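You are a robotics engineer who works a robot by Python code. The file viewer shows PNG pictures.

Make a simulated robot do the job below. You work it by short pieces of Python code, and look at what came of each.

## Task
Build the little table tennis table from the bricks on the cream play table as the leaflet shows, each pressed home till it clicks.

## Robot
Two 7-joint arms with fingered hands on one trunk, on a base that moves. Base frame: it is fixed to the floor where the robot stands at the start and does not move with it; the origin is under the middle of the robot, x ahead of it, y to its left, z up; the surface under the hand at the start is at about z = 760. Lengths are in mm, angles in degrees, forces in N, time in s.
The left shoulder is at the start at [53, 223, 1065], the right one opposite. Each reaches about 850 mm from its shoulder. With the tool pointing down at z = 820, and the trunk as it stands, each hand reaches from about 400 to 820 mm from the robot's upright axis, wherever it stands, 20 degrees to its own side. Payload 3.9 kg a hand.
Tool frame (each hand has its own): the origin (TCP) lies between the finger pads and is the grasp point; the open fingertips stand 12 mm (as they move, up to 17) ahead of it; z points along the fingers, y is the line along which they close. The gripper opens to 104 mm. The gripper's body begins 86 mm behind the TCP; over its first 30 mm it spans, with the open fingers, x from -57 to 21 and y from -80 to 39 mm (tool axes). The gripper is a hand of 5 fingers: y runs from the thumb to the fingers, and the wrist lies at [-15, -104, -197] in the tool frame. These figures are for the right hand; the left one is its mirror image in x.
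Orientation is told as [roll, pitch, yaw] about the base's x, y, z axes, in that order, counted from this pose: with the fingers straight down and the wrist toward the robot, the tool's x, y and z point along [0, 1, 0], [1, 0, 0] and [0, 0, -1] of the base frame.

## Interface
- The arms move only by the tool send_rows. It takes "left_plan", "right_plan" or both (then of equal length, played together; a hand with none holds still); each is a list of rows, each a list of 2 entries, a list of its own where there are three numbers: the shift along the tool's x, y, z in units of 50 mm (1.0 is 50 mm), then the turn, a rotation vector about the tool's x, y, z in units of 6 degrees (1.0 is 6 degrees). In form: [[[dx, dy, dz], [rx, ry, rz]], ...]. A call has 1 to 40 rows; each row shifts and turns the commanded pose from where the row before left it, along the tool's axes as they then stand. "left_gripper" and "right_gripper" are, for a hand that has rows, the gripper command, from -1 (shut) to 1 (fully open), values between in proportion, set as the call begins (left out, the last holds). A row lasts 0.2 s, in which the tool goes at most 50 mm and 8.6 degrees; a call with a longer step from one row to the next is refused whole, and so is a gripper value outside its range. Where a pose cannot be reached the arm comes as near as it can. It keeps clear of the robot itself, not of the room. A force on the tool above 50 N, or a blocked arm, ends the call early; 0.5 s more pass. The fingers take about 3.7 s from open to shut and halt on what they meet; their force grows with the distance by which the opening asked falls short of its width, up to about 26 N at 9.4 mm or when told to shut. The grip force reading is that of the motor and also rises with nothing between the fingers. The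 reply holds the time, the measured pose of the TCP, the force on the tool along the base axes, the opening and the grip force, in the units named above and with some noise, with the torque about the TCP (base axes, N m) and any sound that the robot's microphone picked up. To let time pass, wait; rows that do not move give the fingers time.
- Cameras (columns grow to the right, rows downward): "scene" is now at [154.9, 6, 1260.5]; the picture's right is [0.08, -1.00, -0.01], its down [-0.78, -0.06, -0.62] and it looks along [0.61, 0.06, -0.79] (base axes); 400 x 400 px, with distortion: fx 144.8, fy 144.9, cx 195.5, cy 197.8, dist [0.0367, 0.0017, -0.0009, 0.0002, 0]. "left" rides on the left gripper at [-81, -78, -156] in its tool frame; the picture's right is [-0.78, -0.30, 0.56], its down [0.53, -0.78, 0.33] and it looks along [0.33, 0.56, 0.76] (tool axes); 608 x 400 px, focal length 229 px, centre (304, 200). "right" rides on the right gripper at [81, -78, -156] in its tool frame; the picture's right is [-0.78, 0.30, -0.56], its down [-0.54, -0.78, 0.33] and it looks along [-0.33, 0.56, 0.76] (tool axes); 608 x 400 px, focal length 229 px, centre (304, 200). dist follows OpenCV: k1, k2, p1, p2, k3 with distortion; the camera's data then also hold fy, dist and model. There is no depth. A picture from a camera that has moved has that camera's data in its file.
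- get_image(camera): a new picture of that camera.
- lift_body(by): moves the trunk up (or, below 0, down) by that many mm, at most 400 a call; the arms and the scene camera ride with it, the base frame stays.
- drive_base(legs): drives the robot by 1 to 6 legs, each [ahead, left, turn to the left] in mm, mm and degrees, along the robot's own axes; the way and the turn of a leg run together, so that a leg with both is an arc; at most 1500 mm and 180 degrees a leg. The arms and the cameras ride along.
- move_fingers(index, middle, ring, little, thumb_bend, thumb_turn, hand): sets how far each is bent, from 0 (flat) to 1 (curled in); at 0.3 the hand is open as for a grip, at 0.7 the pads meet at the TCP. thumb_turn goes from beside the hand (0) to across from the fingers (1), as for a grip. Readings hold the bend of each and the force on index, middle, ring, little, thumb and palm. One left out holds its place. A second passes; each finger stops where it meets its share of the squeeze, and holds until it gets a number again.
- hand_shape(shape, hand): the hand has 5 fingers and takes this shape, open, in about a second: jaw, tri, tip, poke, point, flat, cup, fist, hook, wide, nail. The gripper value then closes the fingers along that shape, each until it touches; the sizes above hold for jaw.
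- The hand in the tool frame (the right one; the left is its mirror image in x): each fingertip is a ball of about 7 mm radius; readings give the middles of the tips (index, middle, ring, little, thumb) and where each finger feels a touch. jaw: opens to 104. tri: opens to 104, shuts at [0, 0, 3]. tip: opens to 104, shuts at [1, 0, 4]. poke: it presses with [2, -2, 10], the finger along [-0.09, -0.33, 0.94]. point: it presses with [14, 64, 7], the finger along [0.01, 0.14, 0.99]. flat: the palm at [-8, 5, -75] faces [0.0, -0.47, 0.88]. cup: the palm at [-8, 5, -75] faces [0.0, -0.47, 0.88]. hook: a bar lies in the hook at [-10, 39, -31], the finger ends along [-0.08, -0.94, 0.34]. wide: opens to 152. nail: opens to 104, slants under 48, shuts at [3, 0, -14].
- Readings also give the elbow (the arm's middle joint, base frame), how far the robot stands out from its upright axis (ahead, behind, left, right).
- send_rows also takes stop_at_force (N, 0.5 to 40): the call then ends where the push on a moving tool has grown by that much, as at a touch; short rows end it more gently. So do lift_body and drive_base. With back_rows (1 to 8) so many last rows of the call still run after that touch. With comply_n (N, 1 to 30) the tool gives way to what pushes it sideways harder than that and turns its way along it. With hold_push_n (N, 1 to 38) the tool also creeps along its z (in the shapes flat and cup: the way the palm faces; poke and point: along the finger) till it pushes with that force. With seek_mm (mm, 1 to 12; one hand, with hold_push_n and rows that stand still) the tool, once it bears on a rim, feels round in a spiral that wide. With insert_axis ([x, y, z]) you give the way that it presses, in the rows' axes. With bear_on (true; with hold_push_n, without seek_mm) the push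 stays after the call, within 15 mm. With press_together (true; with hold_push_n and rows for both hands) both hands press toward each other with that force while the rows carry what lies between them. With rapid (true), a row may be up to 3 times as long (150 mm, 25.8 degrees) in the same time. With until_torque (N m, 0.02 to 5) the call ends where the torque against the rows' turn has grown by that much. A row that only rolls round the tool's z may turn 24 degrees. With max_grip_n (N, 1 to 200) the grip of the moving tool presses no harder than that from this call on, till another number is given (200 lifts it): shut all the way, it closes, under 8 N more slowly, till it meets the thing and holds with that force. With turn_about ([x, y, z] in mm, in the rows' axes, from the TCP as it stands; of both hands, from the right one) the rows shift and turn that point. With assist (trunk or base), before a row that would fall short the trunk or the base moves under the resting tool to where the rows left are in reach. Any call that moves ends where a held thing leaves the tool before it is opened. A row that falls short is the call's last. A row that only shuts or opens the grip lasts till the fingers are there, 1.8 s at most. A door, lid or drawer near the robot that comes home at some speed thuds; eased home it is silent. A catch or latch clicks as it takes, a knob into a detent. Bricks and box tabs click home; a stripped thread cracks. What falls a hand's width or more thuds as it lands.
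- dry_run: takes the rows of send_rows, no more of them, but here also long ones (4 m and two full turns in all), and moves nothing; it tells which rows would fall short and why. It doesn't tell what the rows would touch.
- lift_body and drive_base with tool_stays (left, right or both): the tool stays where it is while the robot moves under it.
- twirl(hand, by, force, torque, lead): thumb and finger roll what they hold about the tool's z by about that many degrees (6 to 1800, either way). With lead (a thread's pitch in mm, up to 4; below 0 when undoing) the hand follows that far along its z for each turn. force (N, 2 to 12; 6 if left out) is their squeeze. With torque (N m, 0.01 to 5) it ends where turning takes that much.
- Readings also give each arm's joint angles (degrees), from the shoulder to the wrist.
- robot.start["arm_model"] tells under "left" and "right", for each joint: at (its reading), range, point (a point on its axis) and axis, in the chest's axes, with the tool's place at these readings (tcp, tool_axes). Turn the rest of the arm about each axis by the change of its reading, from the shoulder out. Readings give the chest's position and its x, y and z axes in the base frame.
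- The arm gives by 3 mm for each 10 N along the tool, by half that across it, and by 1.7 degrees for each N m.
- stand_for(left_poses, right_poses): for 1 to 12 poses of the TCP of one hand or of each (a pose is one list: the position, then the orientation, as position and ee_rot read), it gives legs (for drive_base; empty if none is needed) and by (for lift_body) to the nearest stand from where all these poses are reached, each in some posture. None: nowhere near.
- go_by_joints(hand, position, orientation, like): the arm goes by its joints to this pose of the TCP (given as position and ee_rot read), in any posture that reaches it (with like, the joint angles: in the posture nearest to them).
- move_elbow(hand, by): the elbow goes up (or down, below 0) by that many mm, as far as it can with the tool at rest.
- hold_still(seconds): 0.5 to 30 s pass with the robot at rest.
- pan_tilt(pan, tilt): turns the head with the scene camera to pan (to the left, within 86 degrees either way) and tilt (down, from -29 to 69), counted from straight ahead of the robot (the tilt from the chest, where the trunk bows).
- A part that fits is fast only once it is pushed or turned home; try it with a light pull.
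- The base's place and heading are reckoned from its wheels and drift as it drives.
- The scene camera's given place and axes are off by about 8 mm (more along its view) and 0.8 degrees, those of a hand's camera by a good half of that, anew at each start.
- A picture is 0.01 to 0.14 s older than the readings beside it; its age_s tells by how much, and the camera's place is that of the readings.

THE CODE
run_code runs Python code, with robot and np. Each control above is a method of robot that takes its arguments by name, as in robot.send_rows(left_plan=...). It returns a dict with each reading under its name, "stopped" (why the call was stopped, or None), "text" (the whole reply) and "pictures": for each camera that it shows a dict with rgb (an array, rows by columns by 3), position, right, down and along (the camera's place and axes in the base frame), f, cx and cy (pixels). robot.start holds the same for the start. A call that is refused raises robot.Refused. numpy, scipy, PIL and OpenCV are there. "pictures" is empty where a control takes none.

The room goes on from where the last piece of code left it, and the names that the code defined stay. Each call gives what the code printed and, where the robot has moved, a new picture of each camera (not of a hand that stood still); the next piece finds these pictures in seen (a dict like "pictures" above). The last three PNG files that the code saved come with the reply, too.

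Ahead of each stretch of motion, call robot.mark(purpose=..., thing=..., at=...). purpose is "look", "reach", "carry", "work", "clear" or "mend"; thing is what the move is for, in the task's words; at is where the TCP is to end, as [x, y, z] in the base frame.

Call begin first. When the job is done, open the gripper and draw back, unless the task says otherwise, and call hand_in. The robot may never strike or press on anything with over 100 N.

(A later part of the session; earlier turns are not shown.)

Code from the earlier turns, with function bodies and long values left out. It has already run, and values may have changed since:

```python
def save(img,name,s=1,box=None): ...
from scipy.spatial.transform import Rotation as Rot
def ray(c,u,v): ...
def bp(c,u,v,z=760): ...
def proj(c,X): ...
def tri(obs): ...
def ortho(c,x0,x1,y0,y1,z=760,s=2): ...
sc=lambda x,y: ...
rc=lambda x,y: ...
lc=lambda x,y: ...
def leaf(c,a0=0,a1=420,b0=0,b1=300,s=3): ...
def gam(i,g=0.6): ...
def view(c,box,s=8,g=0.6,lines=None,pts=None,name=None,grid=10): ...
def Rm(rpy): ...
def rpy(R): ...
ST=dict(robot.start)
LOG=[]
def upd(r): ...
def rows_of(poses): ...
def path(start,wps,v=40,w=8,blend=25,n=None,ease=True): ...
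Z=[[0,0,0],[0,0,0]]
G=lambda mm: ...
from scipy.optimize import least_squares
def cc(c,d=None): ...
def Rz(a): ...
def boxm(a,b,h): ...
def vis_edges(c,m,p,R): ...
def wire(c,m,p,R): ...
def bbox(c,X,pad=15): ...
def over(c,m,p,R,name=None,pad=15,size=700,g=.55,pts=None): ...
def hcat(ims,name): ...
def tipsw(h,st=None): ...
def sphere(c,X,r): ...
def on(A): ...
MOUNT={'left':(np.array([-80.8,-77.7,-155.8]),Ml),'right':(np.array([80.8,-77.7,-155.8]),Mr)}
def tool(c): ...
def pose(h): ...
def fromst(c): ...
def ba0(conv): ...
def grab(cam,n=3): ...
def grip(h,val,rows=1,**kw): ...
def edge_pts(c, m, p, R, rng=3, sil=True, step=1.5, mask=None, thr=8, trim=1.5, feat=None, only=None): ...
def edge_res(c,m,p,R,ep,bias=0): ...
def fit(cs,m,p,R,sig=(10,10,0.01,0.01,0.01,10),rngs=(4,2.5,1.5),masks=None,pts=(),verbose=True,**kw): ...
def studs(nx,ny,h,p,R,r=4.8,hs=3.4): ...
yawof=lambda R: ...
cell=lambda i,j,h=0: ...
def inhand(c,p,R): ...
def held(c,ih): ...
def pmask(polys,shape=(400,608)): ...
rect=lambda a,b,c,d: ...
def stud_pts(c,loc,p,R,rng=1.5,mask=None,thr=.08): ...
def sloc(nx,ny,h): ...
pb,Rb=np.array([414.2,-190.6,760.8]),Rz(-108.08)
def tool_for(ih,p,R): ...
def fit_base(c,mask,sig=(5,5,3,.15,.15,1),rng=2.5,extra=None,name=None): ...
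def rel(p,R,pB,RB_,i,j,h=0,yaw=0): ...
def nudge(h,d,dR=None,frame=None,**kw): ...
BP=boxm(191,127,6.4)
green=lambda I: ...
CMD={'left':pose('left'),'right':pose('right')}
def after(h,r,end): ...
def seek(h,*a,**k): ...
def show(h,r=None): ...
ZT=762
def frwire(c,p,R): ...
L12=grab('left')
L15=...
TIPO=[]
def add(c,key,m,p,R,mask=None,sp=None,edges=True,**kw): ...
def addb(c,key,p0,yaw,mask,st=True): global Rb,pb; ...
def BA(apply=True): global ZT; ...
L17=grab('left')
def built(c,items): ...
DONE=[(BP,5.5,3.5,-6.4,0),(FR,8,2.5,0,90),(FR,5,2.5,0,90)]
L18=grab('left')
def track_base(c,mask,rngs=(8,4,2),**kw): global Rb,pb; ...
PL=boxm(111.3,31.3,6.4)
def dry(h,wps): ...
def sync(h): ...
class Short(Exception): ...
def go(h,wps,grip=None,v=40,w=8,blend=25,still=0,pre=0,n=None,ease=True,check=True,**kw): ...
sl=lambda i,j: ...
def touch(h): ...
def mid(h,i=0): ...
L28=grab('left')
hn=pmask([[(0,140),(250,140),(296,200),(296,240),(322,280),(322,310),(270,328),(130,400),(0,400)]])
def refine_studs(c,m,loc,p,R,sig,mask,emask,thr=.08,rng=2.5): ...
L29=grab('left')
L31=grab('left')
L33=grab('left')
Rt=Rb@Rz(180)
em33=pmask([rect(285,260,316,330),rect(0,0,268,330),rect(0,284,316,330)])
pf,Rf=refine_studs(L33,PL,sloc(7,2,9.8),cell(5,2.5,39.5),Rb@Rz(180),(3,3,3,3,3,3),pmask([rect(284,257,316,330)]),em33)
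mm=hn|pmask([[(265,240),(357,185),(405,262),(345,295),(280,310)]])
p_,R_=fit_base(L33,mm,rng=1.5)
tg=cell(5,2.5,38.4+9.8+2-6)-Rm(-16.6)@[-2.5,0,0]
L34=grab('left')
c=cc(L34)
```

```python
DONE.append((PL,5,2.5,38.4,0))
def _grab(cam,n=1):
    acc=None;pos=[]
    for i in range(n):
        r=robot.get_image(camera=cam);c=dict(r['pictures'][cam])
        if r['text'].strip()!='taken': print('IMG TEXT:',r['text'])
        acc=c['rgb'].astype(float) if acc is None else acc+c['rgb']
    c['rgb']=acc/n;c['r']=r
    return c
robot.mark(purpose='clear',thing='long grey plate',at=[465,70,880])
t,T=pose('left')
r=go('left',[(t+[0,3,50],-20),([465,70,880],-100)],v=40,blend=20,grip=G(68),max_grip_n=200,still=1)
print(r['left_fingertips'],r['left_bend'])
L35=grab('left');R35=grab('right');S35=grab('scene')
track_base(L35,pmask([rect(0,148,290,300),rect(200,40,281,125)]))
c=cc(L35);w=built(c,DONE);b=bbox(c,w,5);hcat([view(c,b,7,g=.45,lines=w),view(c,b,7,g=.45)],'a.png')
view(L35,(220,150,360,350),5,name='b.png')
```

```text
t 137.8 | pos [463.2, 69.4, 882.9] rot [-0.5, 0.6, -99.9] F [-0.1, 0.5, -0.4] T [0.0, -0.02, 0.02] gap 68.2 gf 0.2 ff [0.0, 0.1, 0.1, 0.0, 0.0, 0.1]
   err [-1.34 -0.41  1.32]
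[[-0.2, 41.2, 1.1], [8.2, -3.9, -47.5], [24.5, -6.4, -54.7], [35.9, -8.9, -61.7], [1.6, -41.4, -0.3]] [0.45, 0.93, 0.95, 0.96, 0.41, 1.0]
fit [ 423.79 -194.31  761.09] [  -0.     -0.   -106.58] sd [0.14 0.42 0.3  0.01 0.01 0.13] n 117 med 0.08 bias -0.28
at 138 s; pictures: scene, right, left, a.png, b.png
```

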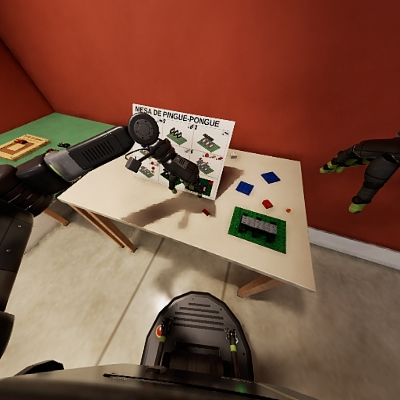

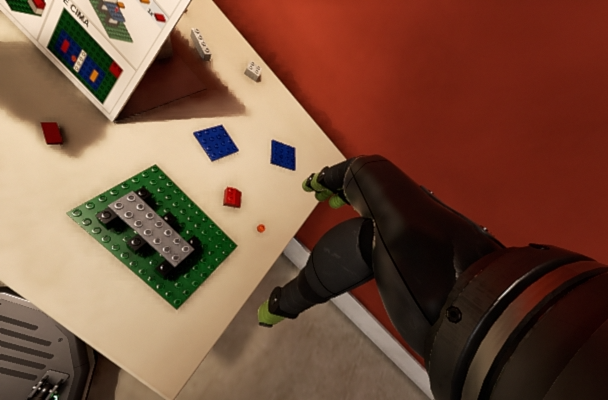

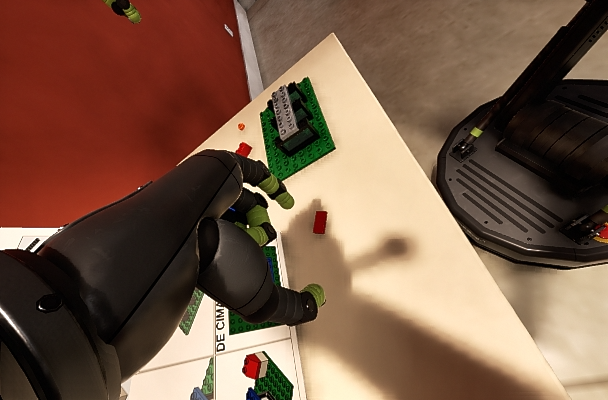

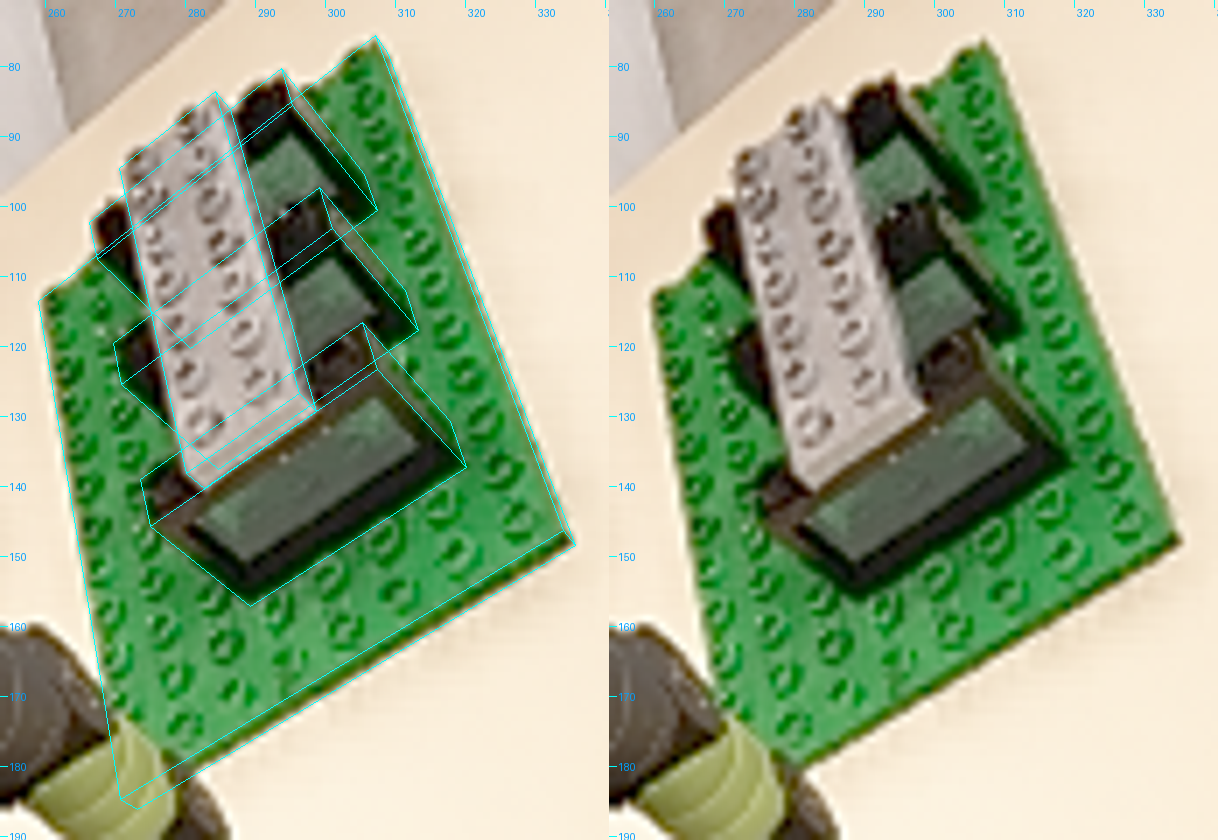

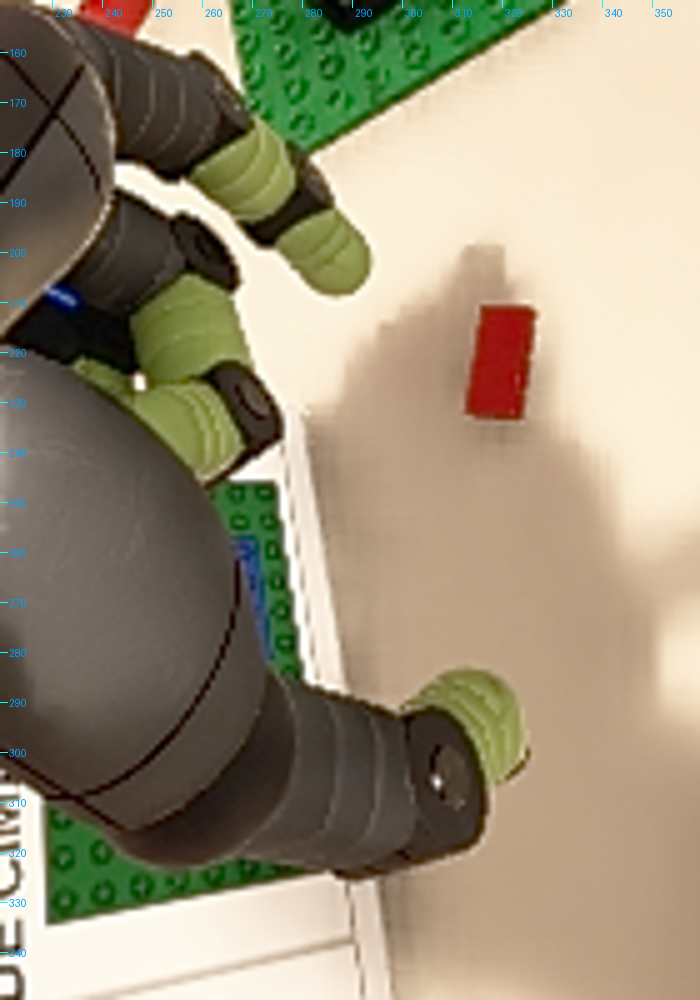

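```python
B4=boxm(63.3,63.3,6.4);W4=boxm(63.3,15.3,19.2);W2=boxm(31.3,31.3,19.2);TL=boxm(31.3,15.3,6.4)
pB1,RB1=fit([L17,L18,R35],B4,[620,-175,ZT],Rz(-28),rngs=(8,4,2,1.5),masks=[pmask([rect(0,0,190,330)]),pmask([rect(0,0,180,350)]),None])
pB2,RB2=fit([L33,L34,R35],B4,[697,-303,ZT],Rz(23),rngs=(6,4,2,1.5))
pT,RT=fit([L35,R35,L15],TL,[475,0,ZT],Rz(45),rngs=(6,4,2,1.5))
hcat([over(L18,B4,pB1,RB1,size=350),over(R35,B4,pB1,RB1,size=350),over(L33,B4,pB2,RB2,size=350),over(R35,B4,pB2,RB2,size=350),over(L35,TL,pT,RT,size=350)],'a.png')
hcat([view(L29,(90,95,200,205),6,g=.8),view(R35,(170,0,280,110),6,g=.8)],'b.png')
print('orange',bp(cc(L29),117,182,ZT+5),bp(cc(L31),110.5,179.5,ZT+5))
print('w4',bp(cc(L29),142,163,ZT+12),bp(cc(R35),201,44,ZT+12),'w2',bp(cc(L29),171,114,ZT+12),bp(cc(R35),253,71,ZT+12))
sync('right')
dry('right',[(pB1+[0,0,50],-28),(pB1+[0,0,-5],-28),(cell(2.5,2.5,70),-16.5),(cell(2.5,2.5,38),-16.5),(pB2+[0,0,50],23),(pB2+[0,0,-5],23),(cell(7.5,2.5,70),-16.5),(cell(7.5,2.5,38),-16.5)])
```

```text
fit [ 619.8  -172.61  761.12] [ -0.     0.   -27.75] sd [0.11 0.08 0.01 0.01 0.01 0.18] n 265 med 0.24 bias -0.26
fit [ 696.82 -301.9   761.12] [-0.   -0.   22.26] sd [0.2  0.16 0.01 0.01 0.01 0.42] n 203 med 0.26 bias -0.33
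fit [473.26  -1.31 761.12] [ 0.    0.   48.16] sd [0.08 0.09 0.01 0.01 0.01 0.63] n 118 med 0.18 bias -0.34
orange [858.44  56.22 766.12] [865.77  56.7  766.12]
w4 [802.82 -32.02 773.12] [806.77 -29.52 773.12] w2 [ 845.44 -139.23  773.12] [ 852.79 -140.73  773.12]
right hand would fall short: row 1, 2, 3, 6 (row 1: joint 1, 2 at its end (1 is at the shoulder); short by 35.0 mm and 3.0 degrees; another posture of the arm reaches the last pose; with assist the robot looks for a place from which the rows are in reach)
at 138 s; pictures: scene, a.png, b.png
```

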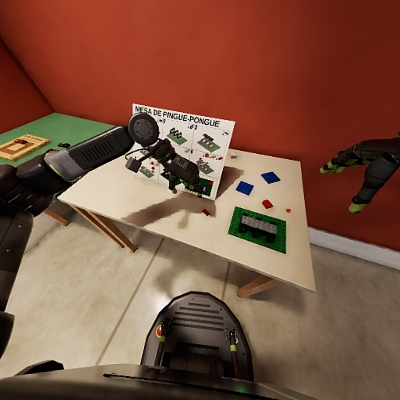

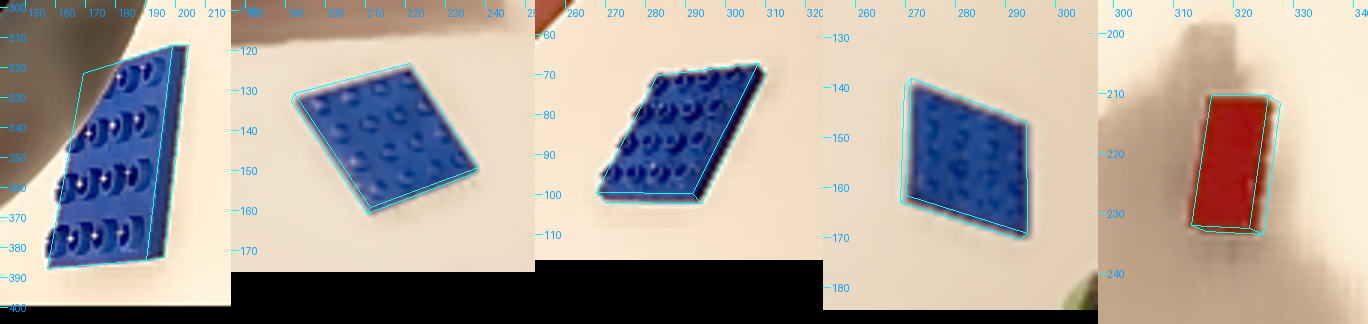

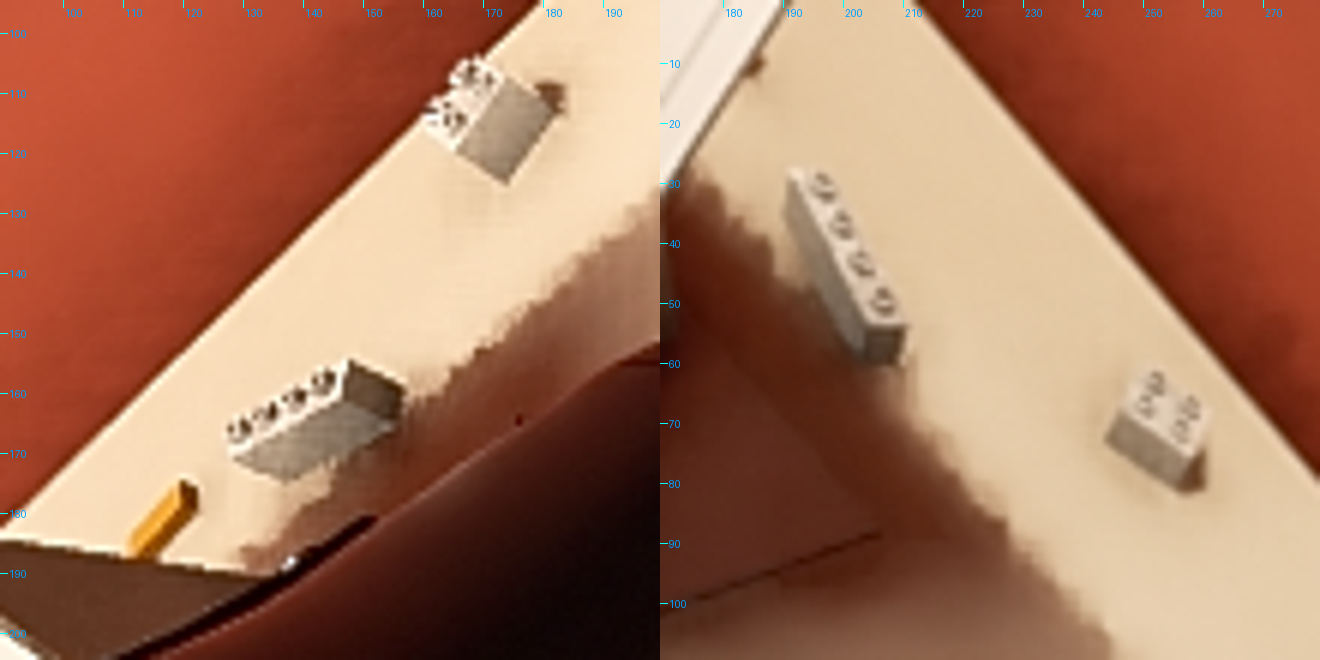

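```python
AM=robot.start['arm_model']
def fk(h,q,cp=None,ca=None):
    am=AM[h];cp=np.array(ST['chest position']) if cp is None else cp;ca=np.array(ST['chest axes']).T if ca is None else ca
    R=np.eye(3);t=np.zeros(3);pts=[]
    for i in range(7):
        p=np.array(am['point'][i]);a=np.array(am['axis'][i]);pts.append(R@p+t)
        Q=Rot.from_rotvec(a/np.linalg.norm(a)*np.radians(q[i]-am['at'][i])).as_matrix();t=t+R@(p-Q@p);R=R@Q
    return ca@(R@am['tcp']+t)+cp,on(ca@R@np.array(am['tool_axes']).T),np.array(pts)@ca.T+cp
def ik(h,p,R,q0,cp=None,ca=None,wq=.01):
    rg=np.array(AM[h]['range']);R=Rm(R)
    def f(q):
        a,b,_=fk(h,q,cp,ca);return np.r_[a-p,np.degrees(Rot.from_matrix(b@R.T).as_rotvec())*3,(q-q0)*wq]
    s=least_squares(f,np.clip(q0,rg[:,0]+3,rg[:,1]-3),bounds=(rg[:,0]+2,rg[:,1]-2));return s.x,np.linalg.norm(s.fun[:6])
print(fk('left',ST['left_joint angles'])[0],ST['left_position'],ST['left_joint angles'])
print(fk('right',ST['right_joint angles'])[0],ST['right_position'])
print([ (l['left_position'],l['left_ee_rot'][2],l['left_joint angles']) for l in (L28['st'],L15['st'])])
for q0 in ([70,50,60,110,-40,-90,-70],[70,50,-60,110,40,-90,70]):
    for p,y in [(pB1+[0,0,50],-28),(pB1+[0,0,0],-28),(cell(2.5,2.5,45),-16.5),(pB2,22),(cell(7.5,2.5,45),-16.5)]:
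        q,e=ik('right',p,y,np.array(q0,float));print(q.round(0),round(e,1),fk('right',q)[2][3])
print('wall',bp(S35,310,242,0),bp(S35,399,269,0),'leg foot',bp(S35,240,295,0),'base front',bp(S35,198,291,200),bp(S35,141,355,200),bp(S35,253,355,200))
```

```text
[462.42  70.53 883.44] [463.2, 69.4, 882.9] [87.2, 37.4, -71.6, 96.9, 107.3, -75.5, -43.0]
[ 409.83 -291.1  1007.81] [411.0, -292.9, 1006.0]
[([402.6, -189.6, 823.5], -19.7, [83.1, -8.1, -85.5, 97.9, 38.5, -93.3, 80.7]), ([462.6, 247.1, 822.5], -5.2, [83.7, 68.8, -82.3, 128.0, 50.3, -67.6, 60.7])]
[ 49. -21.   8.  88. -38. -90.  16.] 0.0 [ 266.46 -108.14  845.78]
[ 44. -21.   9.  86. -38. -84.  18.] 0.0 [ 248.   -108.44  829.05]
[ 132.  -21.  145.  133.  -54.  -70. -106.] 113.3 [ 319.43 -116.12 1223.39]
[ 74.  -9.  60.  54. -23. -76. -61.] 0.0 [ 353.53 -187.52  941.6 ]
[ 135.  -21.  145.  140.  -47.  -63. -115.] 63.0 [ 310.45 -116.11 1237.74]
[ 75.  29. -65.  88.  32. -94.  76.] 0.0 [ 326.99 -363.88  955.9 ]
[ 71.  28. -67.  86.  29. -89.  78.] 0.0 [ 318.49 -361.18  933.79]
[  65.   40.  -67.  133.   32. -111.   89.] 0.0 [ 276.98 -417.05  927.09]
[ 71.  34. -50.  54.  66. -58. -13.] 0.0 [ 305.35 -394.31  947.5 ]
[  61.   58.  -63.  141.   36. -101.   86.] 0.0 [ 207.91 -490.75  958.5 ]
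wall [ 728.75 -923.77    0.  ] [  578.85 -1462.22     0.  ] leg foot [ 284.94 -284.3     0.  ] base front [261.51  14.71 200.  ] [-17.13 276.37 200.  ] [  30.45 -271.63  200.  ]
at 138 s; pictures: none, as the robot has not moved
```

```python
qa=np.array(ST['right_joint angles']);qb,e=ik('right',pB1+[0,0,60],-27.75,np.array([75,29,-65,88,32,-94,76.]))
for s in np.linspace(0,1,8):
    p,R,J=fk('right',qa+(qb-qa)*s);print(p.round(0),rpy(R).round(0),'elbow',J[3].round(0),'wrist',J[5].round(0),'cam',(p+R@MOUNT['right'][0]).round(0))
print(fk('left',ST['left_joint angles'])[2].round(0))
```

```text
[ 410. -291. 1008.] [0. 0. 0.] elbow [  75. -499. 1242.] wrist [ 306. -306. 1205.] cam [ 332. -210. 1164.]
[ 435. -366.  999.] [  7.  -3. -14.] elbow [  56. -533. 1172.] wrist [ 316. -378. 1188.] cam [ 367. -287. 1160.]
[ 455. -413.  958.] [ 14.  -0. -24.] elbow [  63. -549. 1097.] wrist [ 335. -425. 1146.] cam [ 402. -343. 1128.]
[ 481. -420.  901.] [ 17.   5. -31.] elbow [  94. -546. 1028.] wrist [ 369. -437. 1093.] cam [ 444. -361. 1079.]
[ 516. -388.  846.] [ 17.   9. -33.] elbow [ 145. -524.  975.] wrist [ 416. -408. 1046.] cam [ 493. -334. 1029.]
[ 554. -326.  811.] [ 13.  11. -33.] elbow [ 208. -484.  944.] wrist [ 466. -341. 1016.] cam [ 540. -267.  993.]
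[ 589. -250.  801.] [  7.   8. -31.] elbow [ 273. -430.  940.] wrist [ 504. -246. 1008.] cam [ 574. -171.  976.]
[ 620. -173.  821.] [  0.  -0. -28.] elbow [ 328. -364.  959.] wrist [ 520. -137. 1018.] cam [589. -65. 977.]
[[  52.  154. 1066.]
 [  52.  223. 1066.]
 [ 129.  283. 1051.]
 [ 320.  407. 1019.]
 [ 388.  338. 1037.]
 [ 497.  169. 1081.]
 [ 491.  137. 1037.]]
at 138 s; pictures: none, as the robot has not moved
```

```python
dry('right',[(pB1+[0,0,50],62.25),(pB1+[0,0,-5],62.25),(pB1+[0,0,70],62.25),(cell(2.5,2.5,70),-16.5),(cell(2.5,2.5,38),-16.5),(pB2+[0,0,50],23),(pB2+[0,0,-5],23),(cell(7.5,2.5,70),-16.5),(cell(7.5,2.5,38),-16.5)])
qb,e=ik('right',pB1+[0,0,70],62.25,np.array([75,45,-60,88,90,-70,0.]));print(qb,e)
for s in np.linspace(0,1,8):
    p,R,J=fk('right',qa+(qb-qa)*s);print(p.round(0),rpy(R).round(0),'elbow',J[3].round(0),'wrist',J[5].round(0),'cam',(p+R@MOUNT['right'][0]).round(0))
```

```text
right hand would fall short: row 2, 3, 7 (row 2: joint 1, 2 at its end (1 is at the shoulder); short by 56.0 mm and 0.0 degrees; another posture of the arm reaches the last pose; with assist the robot looks for a place from which the rows are in reach)
[ 78.41  35.89 -60.63  71.06  89.47 -69.42 -35.12] 0.0027607222851799224
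[ 410. -291. 1008.] [0. 0. 0.] elbow [  75. -499. 1242.] wrist [ 306. -306. 1205.] cam [ 332. -210. 1164.]
[ 435. -358. 1011.] [ 5. -3. -2.] elbow [  54. -531. 1178.] wrist [ 319. -386. 1201.] cam [ 352. -288. 1169.]
[ 456. -402.  984.] [10. -4. -1.] elbow [  58. -548. 1109.] wrist [ 338. -449. 1168.] cam [ 368. -348. 1146.]
[ 483. -411.  938.] [14. -4.  5.] elbow [  86. -549. 1045.] wrist [ 372. -482. 1119.] cam [ 392. -377. 1103.]
[ 518. -383.  889.] [15. -4. 15.] elbow [ 134. -533.  995.] wrist [ 422. -477. 1068.] cam [ 423. -370. 1055.]
[ 557. -325.  852.] [14. -4. 28.] elbow [ 194. -501.  966.] wrist [ 482. -435. 1032.] cam [ 458. -331. 1016.]
[ 592. -250.  832.] [ 9. -4. 45.] elbow [ 257. -457.  962.] wrist [ 540. -363. 1018.] cam [ 489. -271.  993.]
[ 620. -173.  831.] [-0.  0. 62.] elbow [ 314. -401.  981.] wrist [ 584. -272. 1028.] cam [ 512. -204.  987.]
at 138 s; pictures: scene
```

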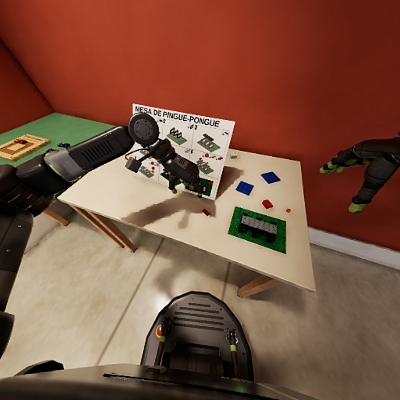

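```python
robot.mark(purpose='reach',thing='first blue plate',at=(pB1+[0,0,4]).tolist())
r=upd(robot.hand_shape(shape='nail',hand='right'))
r=upd(robot.go_by_joints(hand='right',position=(pB1+[0,0,70]).tolist(),orientation=[0,0,62.25],like=qb.tolist()));show('right');print(r['right_joint angles'],r['right_fingertips'])
CMD['right']=(pB1+[0,0,70],Rm(62.25))
R36=grab('right');c=cc(R36)
view(c,(215,160,370,350),6,g=.6,lines=wire(c,B4,pB1,RB1)+[sphere(c,X,7) for X in tipsw('right')[[0,4]]],name='a.png')
```

```text
t 142.8 | pos [620.3, -172.8, 831.0] rot [0.5, 0.0, 62.2] F [-0.8, -0.3, 0.0] T [0.0, -0.02, -0.01] gap 97.6 gf 0.0 ff [0.0, 0.0, 0.1, 0.1, 0.1, 0.0]
[79.3, 36.5, -61.6, 71.8, 90.5, -69.2, -34.7] [[0.2, 58.5, 2.3], [-9.5, -2.6, -47.3], [-25.2, -6.9, -54.7], [-37.6, -8.7, -60.9], [0.5, -59.5, 1.5]]
at 144 s; pictures: scene, right, a.png
```

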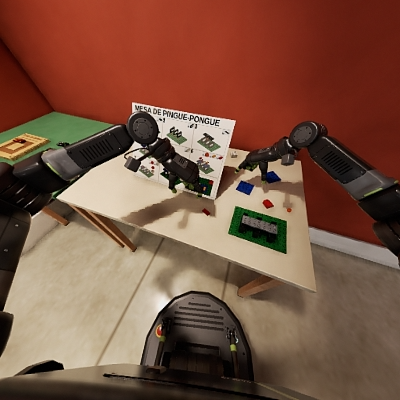

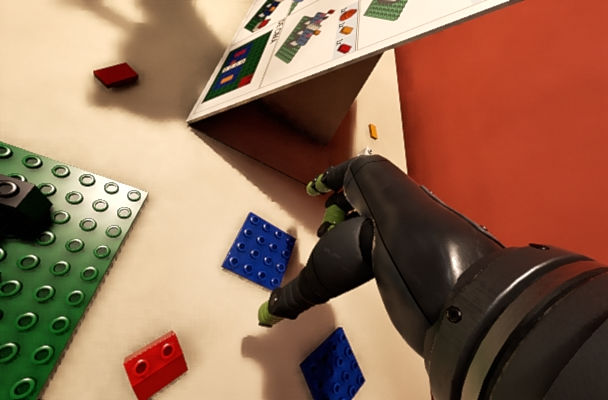

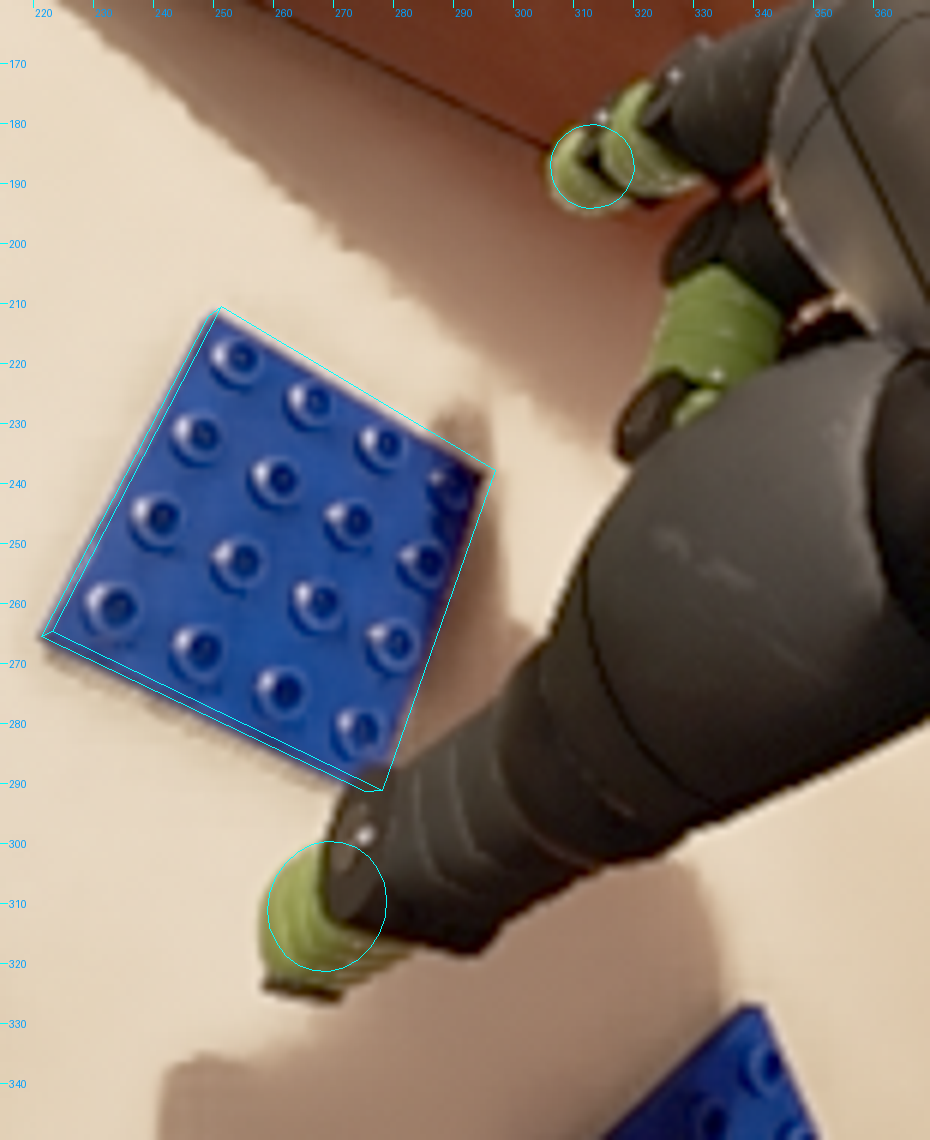

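```python
def addf(c,key,m,p,R,mask=None,rngs=(4,2,1.5)):
    p,R=fit(c,m,p,R,sig=(5,5,2,.2,.2,2),rngs=rngs,masks=mask,verbose=False);add(c,key,m,p,R,mask)
addf(R36,'B1',B4,pB1,RB1,pmask([rect(268,284,300,330)]));addf(R35,'B1',B4,pB1,RB1);addf(L18,'B1',B4,pB1,RB1,pmask([rect(0,0,184,345)]));addf(L12,'B1',B4,pB1,RB1,pmask([rect(0,0,178,355)]))
addf(R35,'B2b',B4,pB2,RB2);addf(L33,'B2b',B4,pB2,RB2);addf(R36,'B2b',B4,pB2,RB2)
addf(R36,'T',TL,pT,RT);addf(R35,'T',TL,pT,RT);addf(L35,'T',TL,pT,RT)
addf(R36,'b3',BP,pb,Rb,rngs=(6,3,1.5));addf(R35,'b3',BP,pb,Rb);addf(L35,'b3',BP,pb,Rb,pmask([rect(0,148,290,300),rect(200,40,303,114)]))
TIPO.append((R36,0,(312.6,188.2)))
BA()
pB1,RB1=fit(R36,B4,[pB1[0],pB1[1],ZT],RB1,masks=pmask([rect(268,284,300,330)]))
```

```text
4 b1 e 243 rms 0.21; 4 b1 p 90 rms 0.21; 5 b1 e 232 rms 0.24; 5 b1 p 62 rms 0.27; 6 b1 e 236 rms 0.24; 6 b1 p 64 rms 0.26; 7 b1 e 300 rms 0.20; 8 b2 e 102 rms 0.26; 9 b2 e 261 rms 0.25; 9 b2 p 60 rms 0.20; 10 b2 e 277 rms 0.21; 10 b2 p 42 rms 0.19; 11 b2 e 300 rms 0.22; 12 C e 95 rms 0.31; 8 A e 94 rms 0.14; 13 B1 e 137 rms 0.24; 14 B1 e 76 rms 0.27; 15 B1 e 109 rms 0.48; 10 B1 e 92 rms 0.48; 14 B2b e 57 rms 0.38; 16 B2b e 72 rms 0.28; 13 B2b e 106 rms 0.17; 13 T e 62 rms 0.63; 14 T e 43 rms 0.30; 17 T e 36 rms 0.21; 13 b3 e 247 rms 0.55; 14 b3 e 295 rms 0.44; 17 b3 e 108 rms 0.24; 
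L [ 4.67  1.65  4.06 -0.04  0.07 -0.24] [0.42 0.38 0.57 0.05 0.05 0.05] 
R [ 3.39 -3.15 -6.77 -0.74  0.37 -0.4 ] [0.57 0.49 0.66 0.07 0.08 0.07] 
zt [761.97  -0.29  -0.42] 0.6592392583092493 pose noise rms 0.8485978741916945
{'B': array([539.14, 243.26, 109.32]), 'C': array([462.23, 245.07,  84.89]), 'B2': array([595.2 , 322.18,  95.71]), 'P': array([554.26, 407.69,  -9.36]), 'b1': array([ 414.23, -190.52, -108.59]), 'b2': array([ 417.71, -186.06, -109.01]), 'A': array([447.67,  58.93, -17.95]), 'B1': array([ 618.1 , -171.36,  -27.63]), 'B2b': array([ 695.83, -301.73,   22.2 ]), 'T': array([473.9 ,  -1.7 ,  47.76]), 'b3': array([ 424.07, -192.82, -106.57])}
fit [ 617.81 -171.19  761.97] [ -0.     0.   -27.59] sd [0.08 0.07 0.01 0.01 0.01 0.17] n 139 med 0.08 bias -0.44
at 144 s; pictures: none, as the robot has not moved
```

```python
Tg=Rm(62.4);g_=pB1.copy()
r=go('right',[(g_+[0,0,24],Tg)],v=10,grip=G(67),still=1);print(r['right_fingertips'])
g_=pB1-Tg@(mid('right')*[1,1,0])
r=go('right',[(g_+[0,0,17],Tg),(g_+[0,0,-2],Tg)],v=4,blend=1,stop_at_force=2.5);touch('right');print(r['right_fingertips'])
R37=grab('right');c=cc(R37)
view(c,(235,160,370,330),6,g=.6,lines=wire(c,B4,pB1,RB1)+[sphere(c,X,7) for X in tipsw('right')[[0,4]]],name='a.png')
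```

```text
t 148.8 | pos [618.6, -171.8, 786.1] rot [0.5, 0.0, 62.2] F [0.0, -0.2, -0.3] T [0.02, 0.02, -0.02] gap 68.5 gf 0.0 ff [0.0, 0.1, 0.0, 0.1, 0.0, 0.0]
   err [ 0.79 -0.61  0.13]
[[0.0, 38.3, -0.9], [-9.4, -4.2, -48.0], [-26.0, -6.7, -57.2], [-35.9, -7.9, -63.7], [0.9, -39.1, 1.3]]
t 150.7 | pos [618.2, -170.5, 769.6] rot [0.5, 0.1, 62.2] F [-1.1, 0.0, 1.7] T [-0.07, 0.05, 0.0] gap 66.7 gf 0.1 ff [0.0, 0.1, 0.0, 0.1, 1.2, 0.0]
   >> stopped in row 7 (right hand): the force on the tool changed by as much as was asked; the commanded pose now lies on the row's line, as far along as the tool got
   err [-0.4   0.77  0.42]
   touch ['right_touch: [-, -, -, -, [-5.5, -43.0, 9.1]]']
[[0.2, 41.3, -0.3], [-8.7, -3.9, -46.4], [-24.8, -7.3, -55.0], [-35.6, -8.4, -61.7], [-0.2, -41.6, 0.3]]
at 151 s; pictures: scene, right, a.png
```

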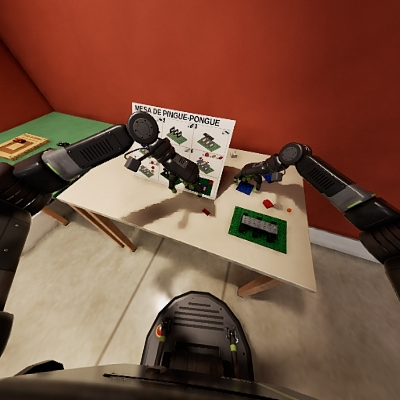

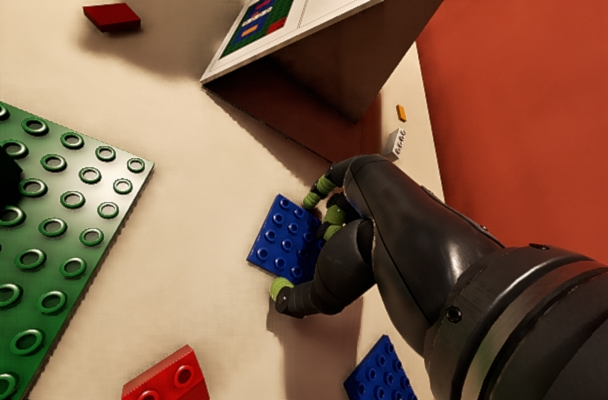

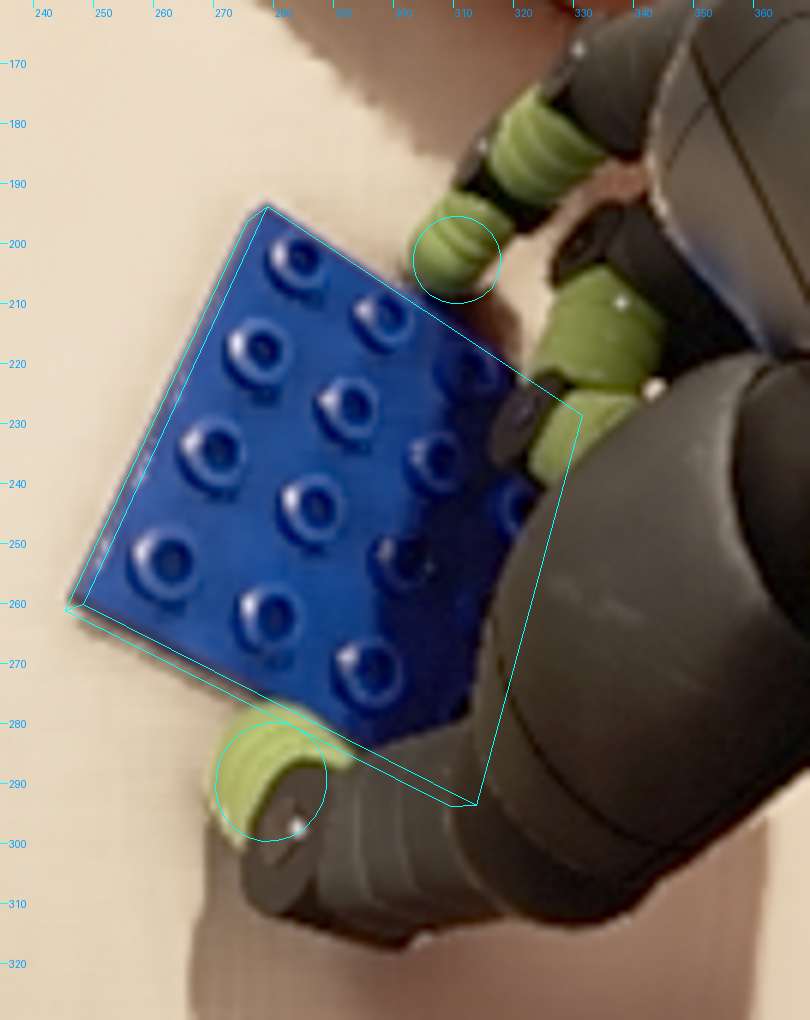

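```python
r=seek('right',5,0,rows=5,right_gripper=G(60));touch('right')
r=seek('right',6,0,rows=6,right_gripper=-1,max_grip_n=6);touch('right')
R38=grab('right');c=cc(R38)
view(c,(235,160,370,330),6,g=.6,lines=wire(c,B4,pB1,RB1),name='a.png')
```

```text
t 152.5 | pos [617.9, -171.4, 768.8] rot [0.4, -0.1, 62.3] F [-0.5, -0.1, 3.5] T [0.04, -0.02, 0.0] gap 62.1 gf 6.8 ff [5.7, 0.1, 0.0, 0.0, 5.6, 0.1]
   tips [[-0.1, 31.6, -2.9], [-9.3, -2.6, -58.7], [0.2, -34.2, -4.8]]
   touch ['right_touch: [[-2.9, 31.2, 3.2], -, -, -, [-2.1, -31.8, 3.8]]']
t 154.4 | pos [617.3, -171.3, 768.6] rot [0.4, -0.1, 62.3] F [-0.5, -1.0, 7.1] T [-0.04, 0.02, 0.01] gap 60.4 gf 5.9 ff [3.8, 0.0, 0.0, 0.1, 5.3, 0.1]
   tips [[0.0, 32.1, -4.3], [-9.3, -2.6, -58.7], [0.2, -34.2, -4.8]]
   touch ['right_touch: [[-1.4, 31.2, 2.3], -, -, -, [-1.9, -32.1, 2.1]]']
at 154 s; pictures: scene, right, a.png
```

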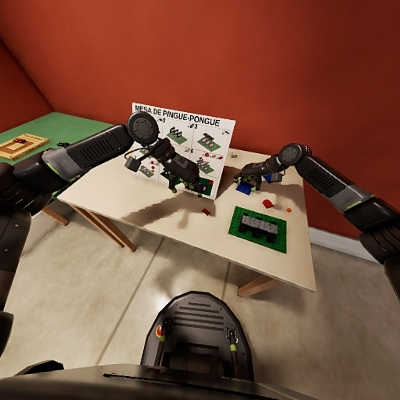

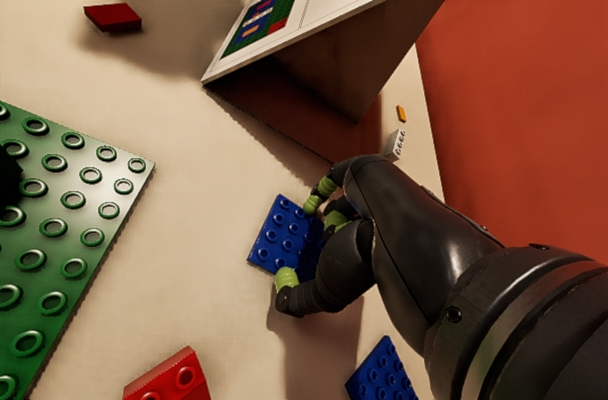

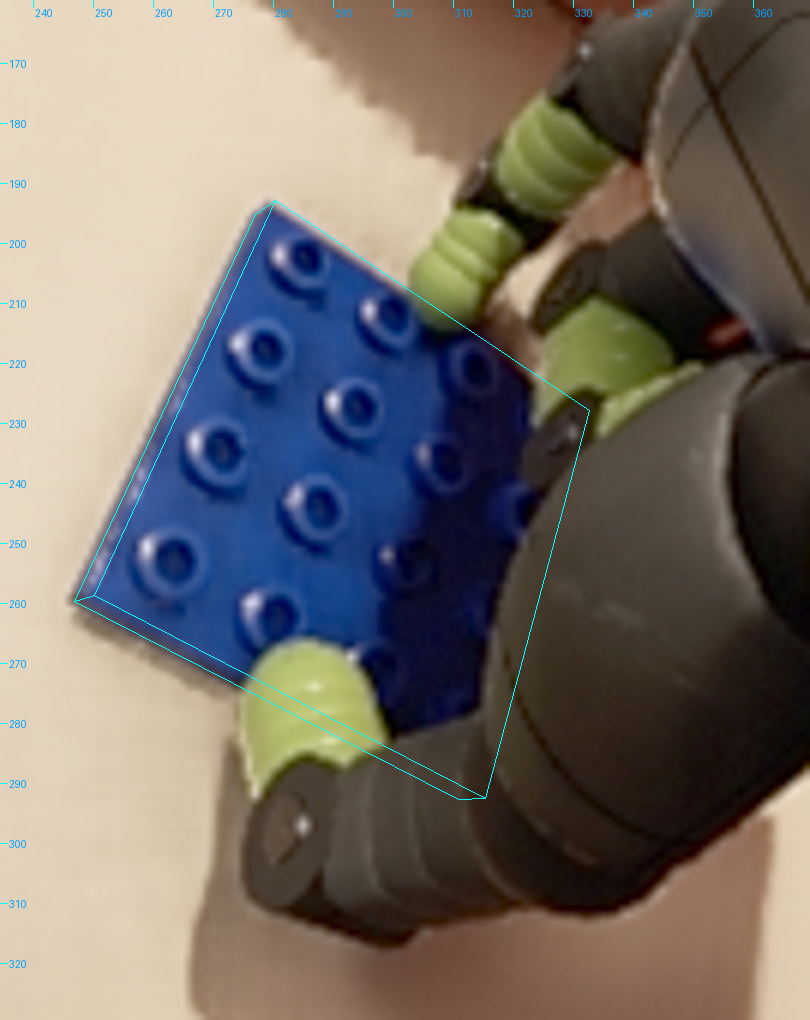

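```python
robot.mark(purpose='carry',thing='first blue plate',at=cell(2.5,2.5,44.8+6).tolist())
t,T=pose('right')
r=go('right',[(t+[0,0,16],Tg)],v=6,ease=False,still=1);touch('right');print(r['right_fingertips'])
R39=grab('right');c=cc(R39)
ih=inhand(R38,pB1,RB1)
emr=pmask([rect(299,0,608,400),rect(272,262,608,400)]);smr=pmask([rect(308,0,608,400),rect(276,264,608,400)])
pf,Rf=refine_studs(R39,B4,sloc(4,4,9.8),*held(R39,ih),(3,3,3,5,5,3),smr,emr,thr=.04)
view(c,(235,160,370,330),6,g=.6,lines=wire(c,B4,pf,Rf)+studs(4,4,6.4,pf,Rf),name='a.png')
```

```text
t 155.6 | pos [616.7, -172.2, 784.8] rot [-0.3, 0.1, 62.3] F [0.2, 0.7, 0.0] T [0.0, -0.01, 0.0] gap 59.9 gf 6.3 ff [2.2, 0.0, 0.0, 0.0, 2.1, 0.1]
   err [-0.6 -0.9  0.2]
   touch ['right_touch: [[-4.1, 30.6, 2.7], -, -, -, [-3.5, -32.0, 3.5]]']
[[1.6, 33.1, -3.4], [-9.3, -2.6, -58.7], [-24.3, -3.2, -65.7], [-36.5, -6.6, -69.9], [-0.1, -34.3, -6.1]]
studs 9
fit [ 617.26 -171.86  777.8 ] [ -0.15  -9.35 -27.18] sd [0.58 0.3  0.99 0.78 0.86 0.28] n 69 med 0.15 bias -0.59
at 156 s; pictures: scene, right, a.png
```

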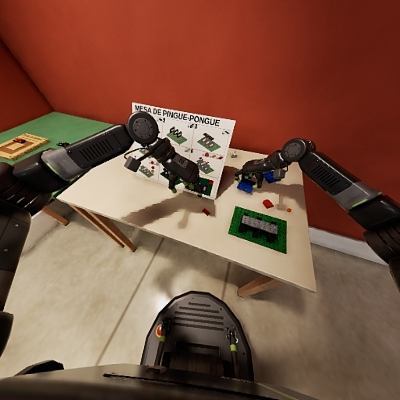

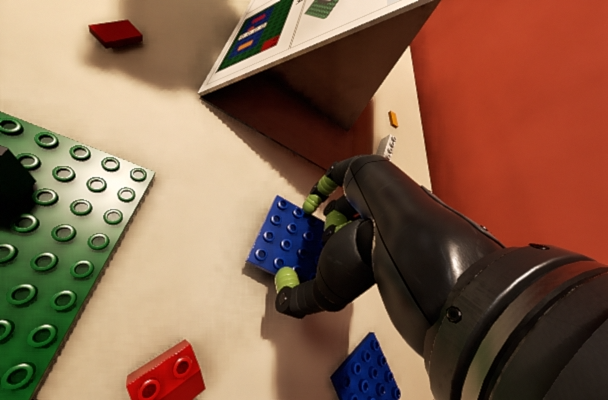

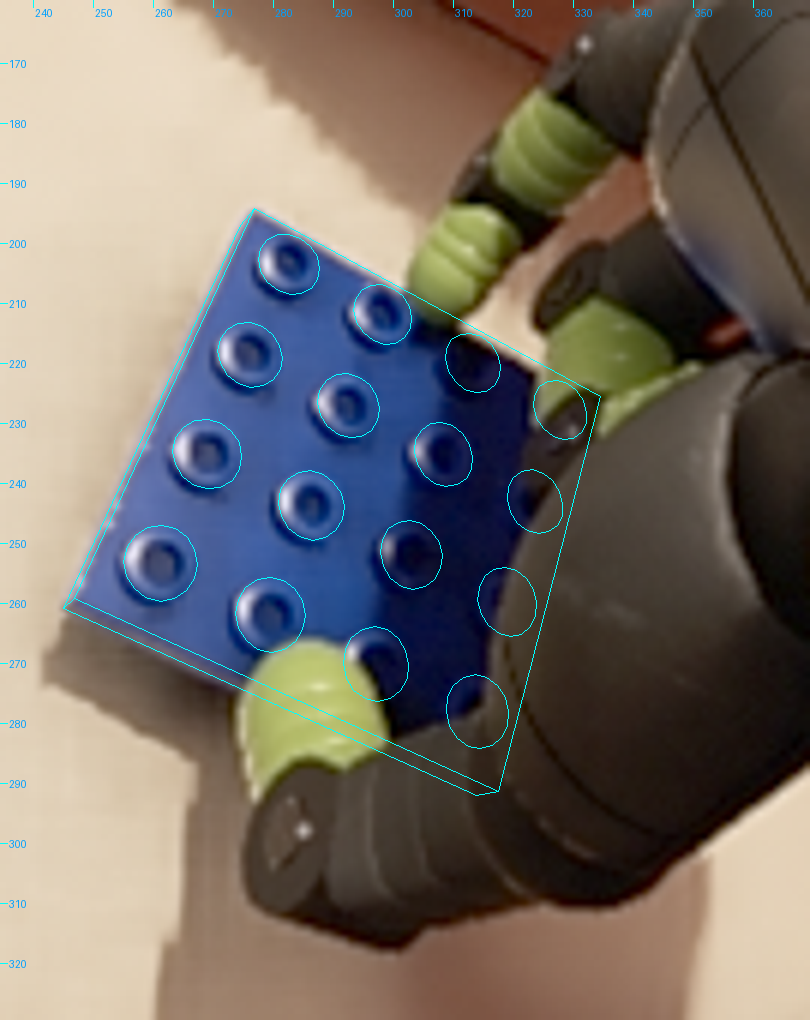

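```python
ih=inhand(R39,pf,Rf)
r=go('right',[([565,-160,797],50)],v=15,w=4,right_gripper=-1,max_grip_n=12,still=1);touch('right');print(r['right_fingertips'])
R40=grab('right');c=cc(R40)
pf,Rf=refine_studs(R40,B4,sloc(4,4,9.8),*held(R40,ih),(3,3,3,6,6,3),smr,emr,thr=.04);ih=inhand(R40,pf,Rf);print(ih[0])
view(c,(235,160,370,330),6,g=.6,lines=wire(c,B4,pf,Rf)+studs(4,4,6.4,pf,Rf),name='a.png')
```

```text
t 156.9 | pos [563.7, -160.9, 795.8] rot [-0.4, 0.1, 50.2] F [-0.3, -0.5, 0.2] T [-0.01, -0.02, -0.02] gap 59.1 gf 12.8 ff [7.7, 0.0, 0.1, 0.0, 7.6, 0.0]
   err [-1.3 -0.9 -1.2]
   touch ['right_touch: [[-5.4, 31.5, 2.2], -, -, -, [-3.0, -32.1, 3.1]]']
[[0.9, 33.1, -4.7], [-9.3, -2.6, -58.7], [-24.3, -3.2, -65.7], [-36.5, -6.6, -69.9], [-0.1, -34.3, -6.1]]
studs 9
fit [ 563.69 -160.86  790.7 ] [ -0.6  -11.14 -40.45] sd [0.58 0.16 0.91 0.75 0.76 0.27] n 78 med 0.22 bias -0.26
[0.07 0.04 5.1 ]
at 157 s; pictures: scene, right, a.png
```

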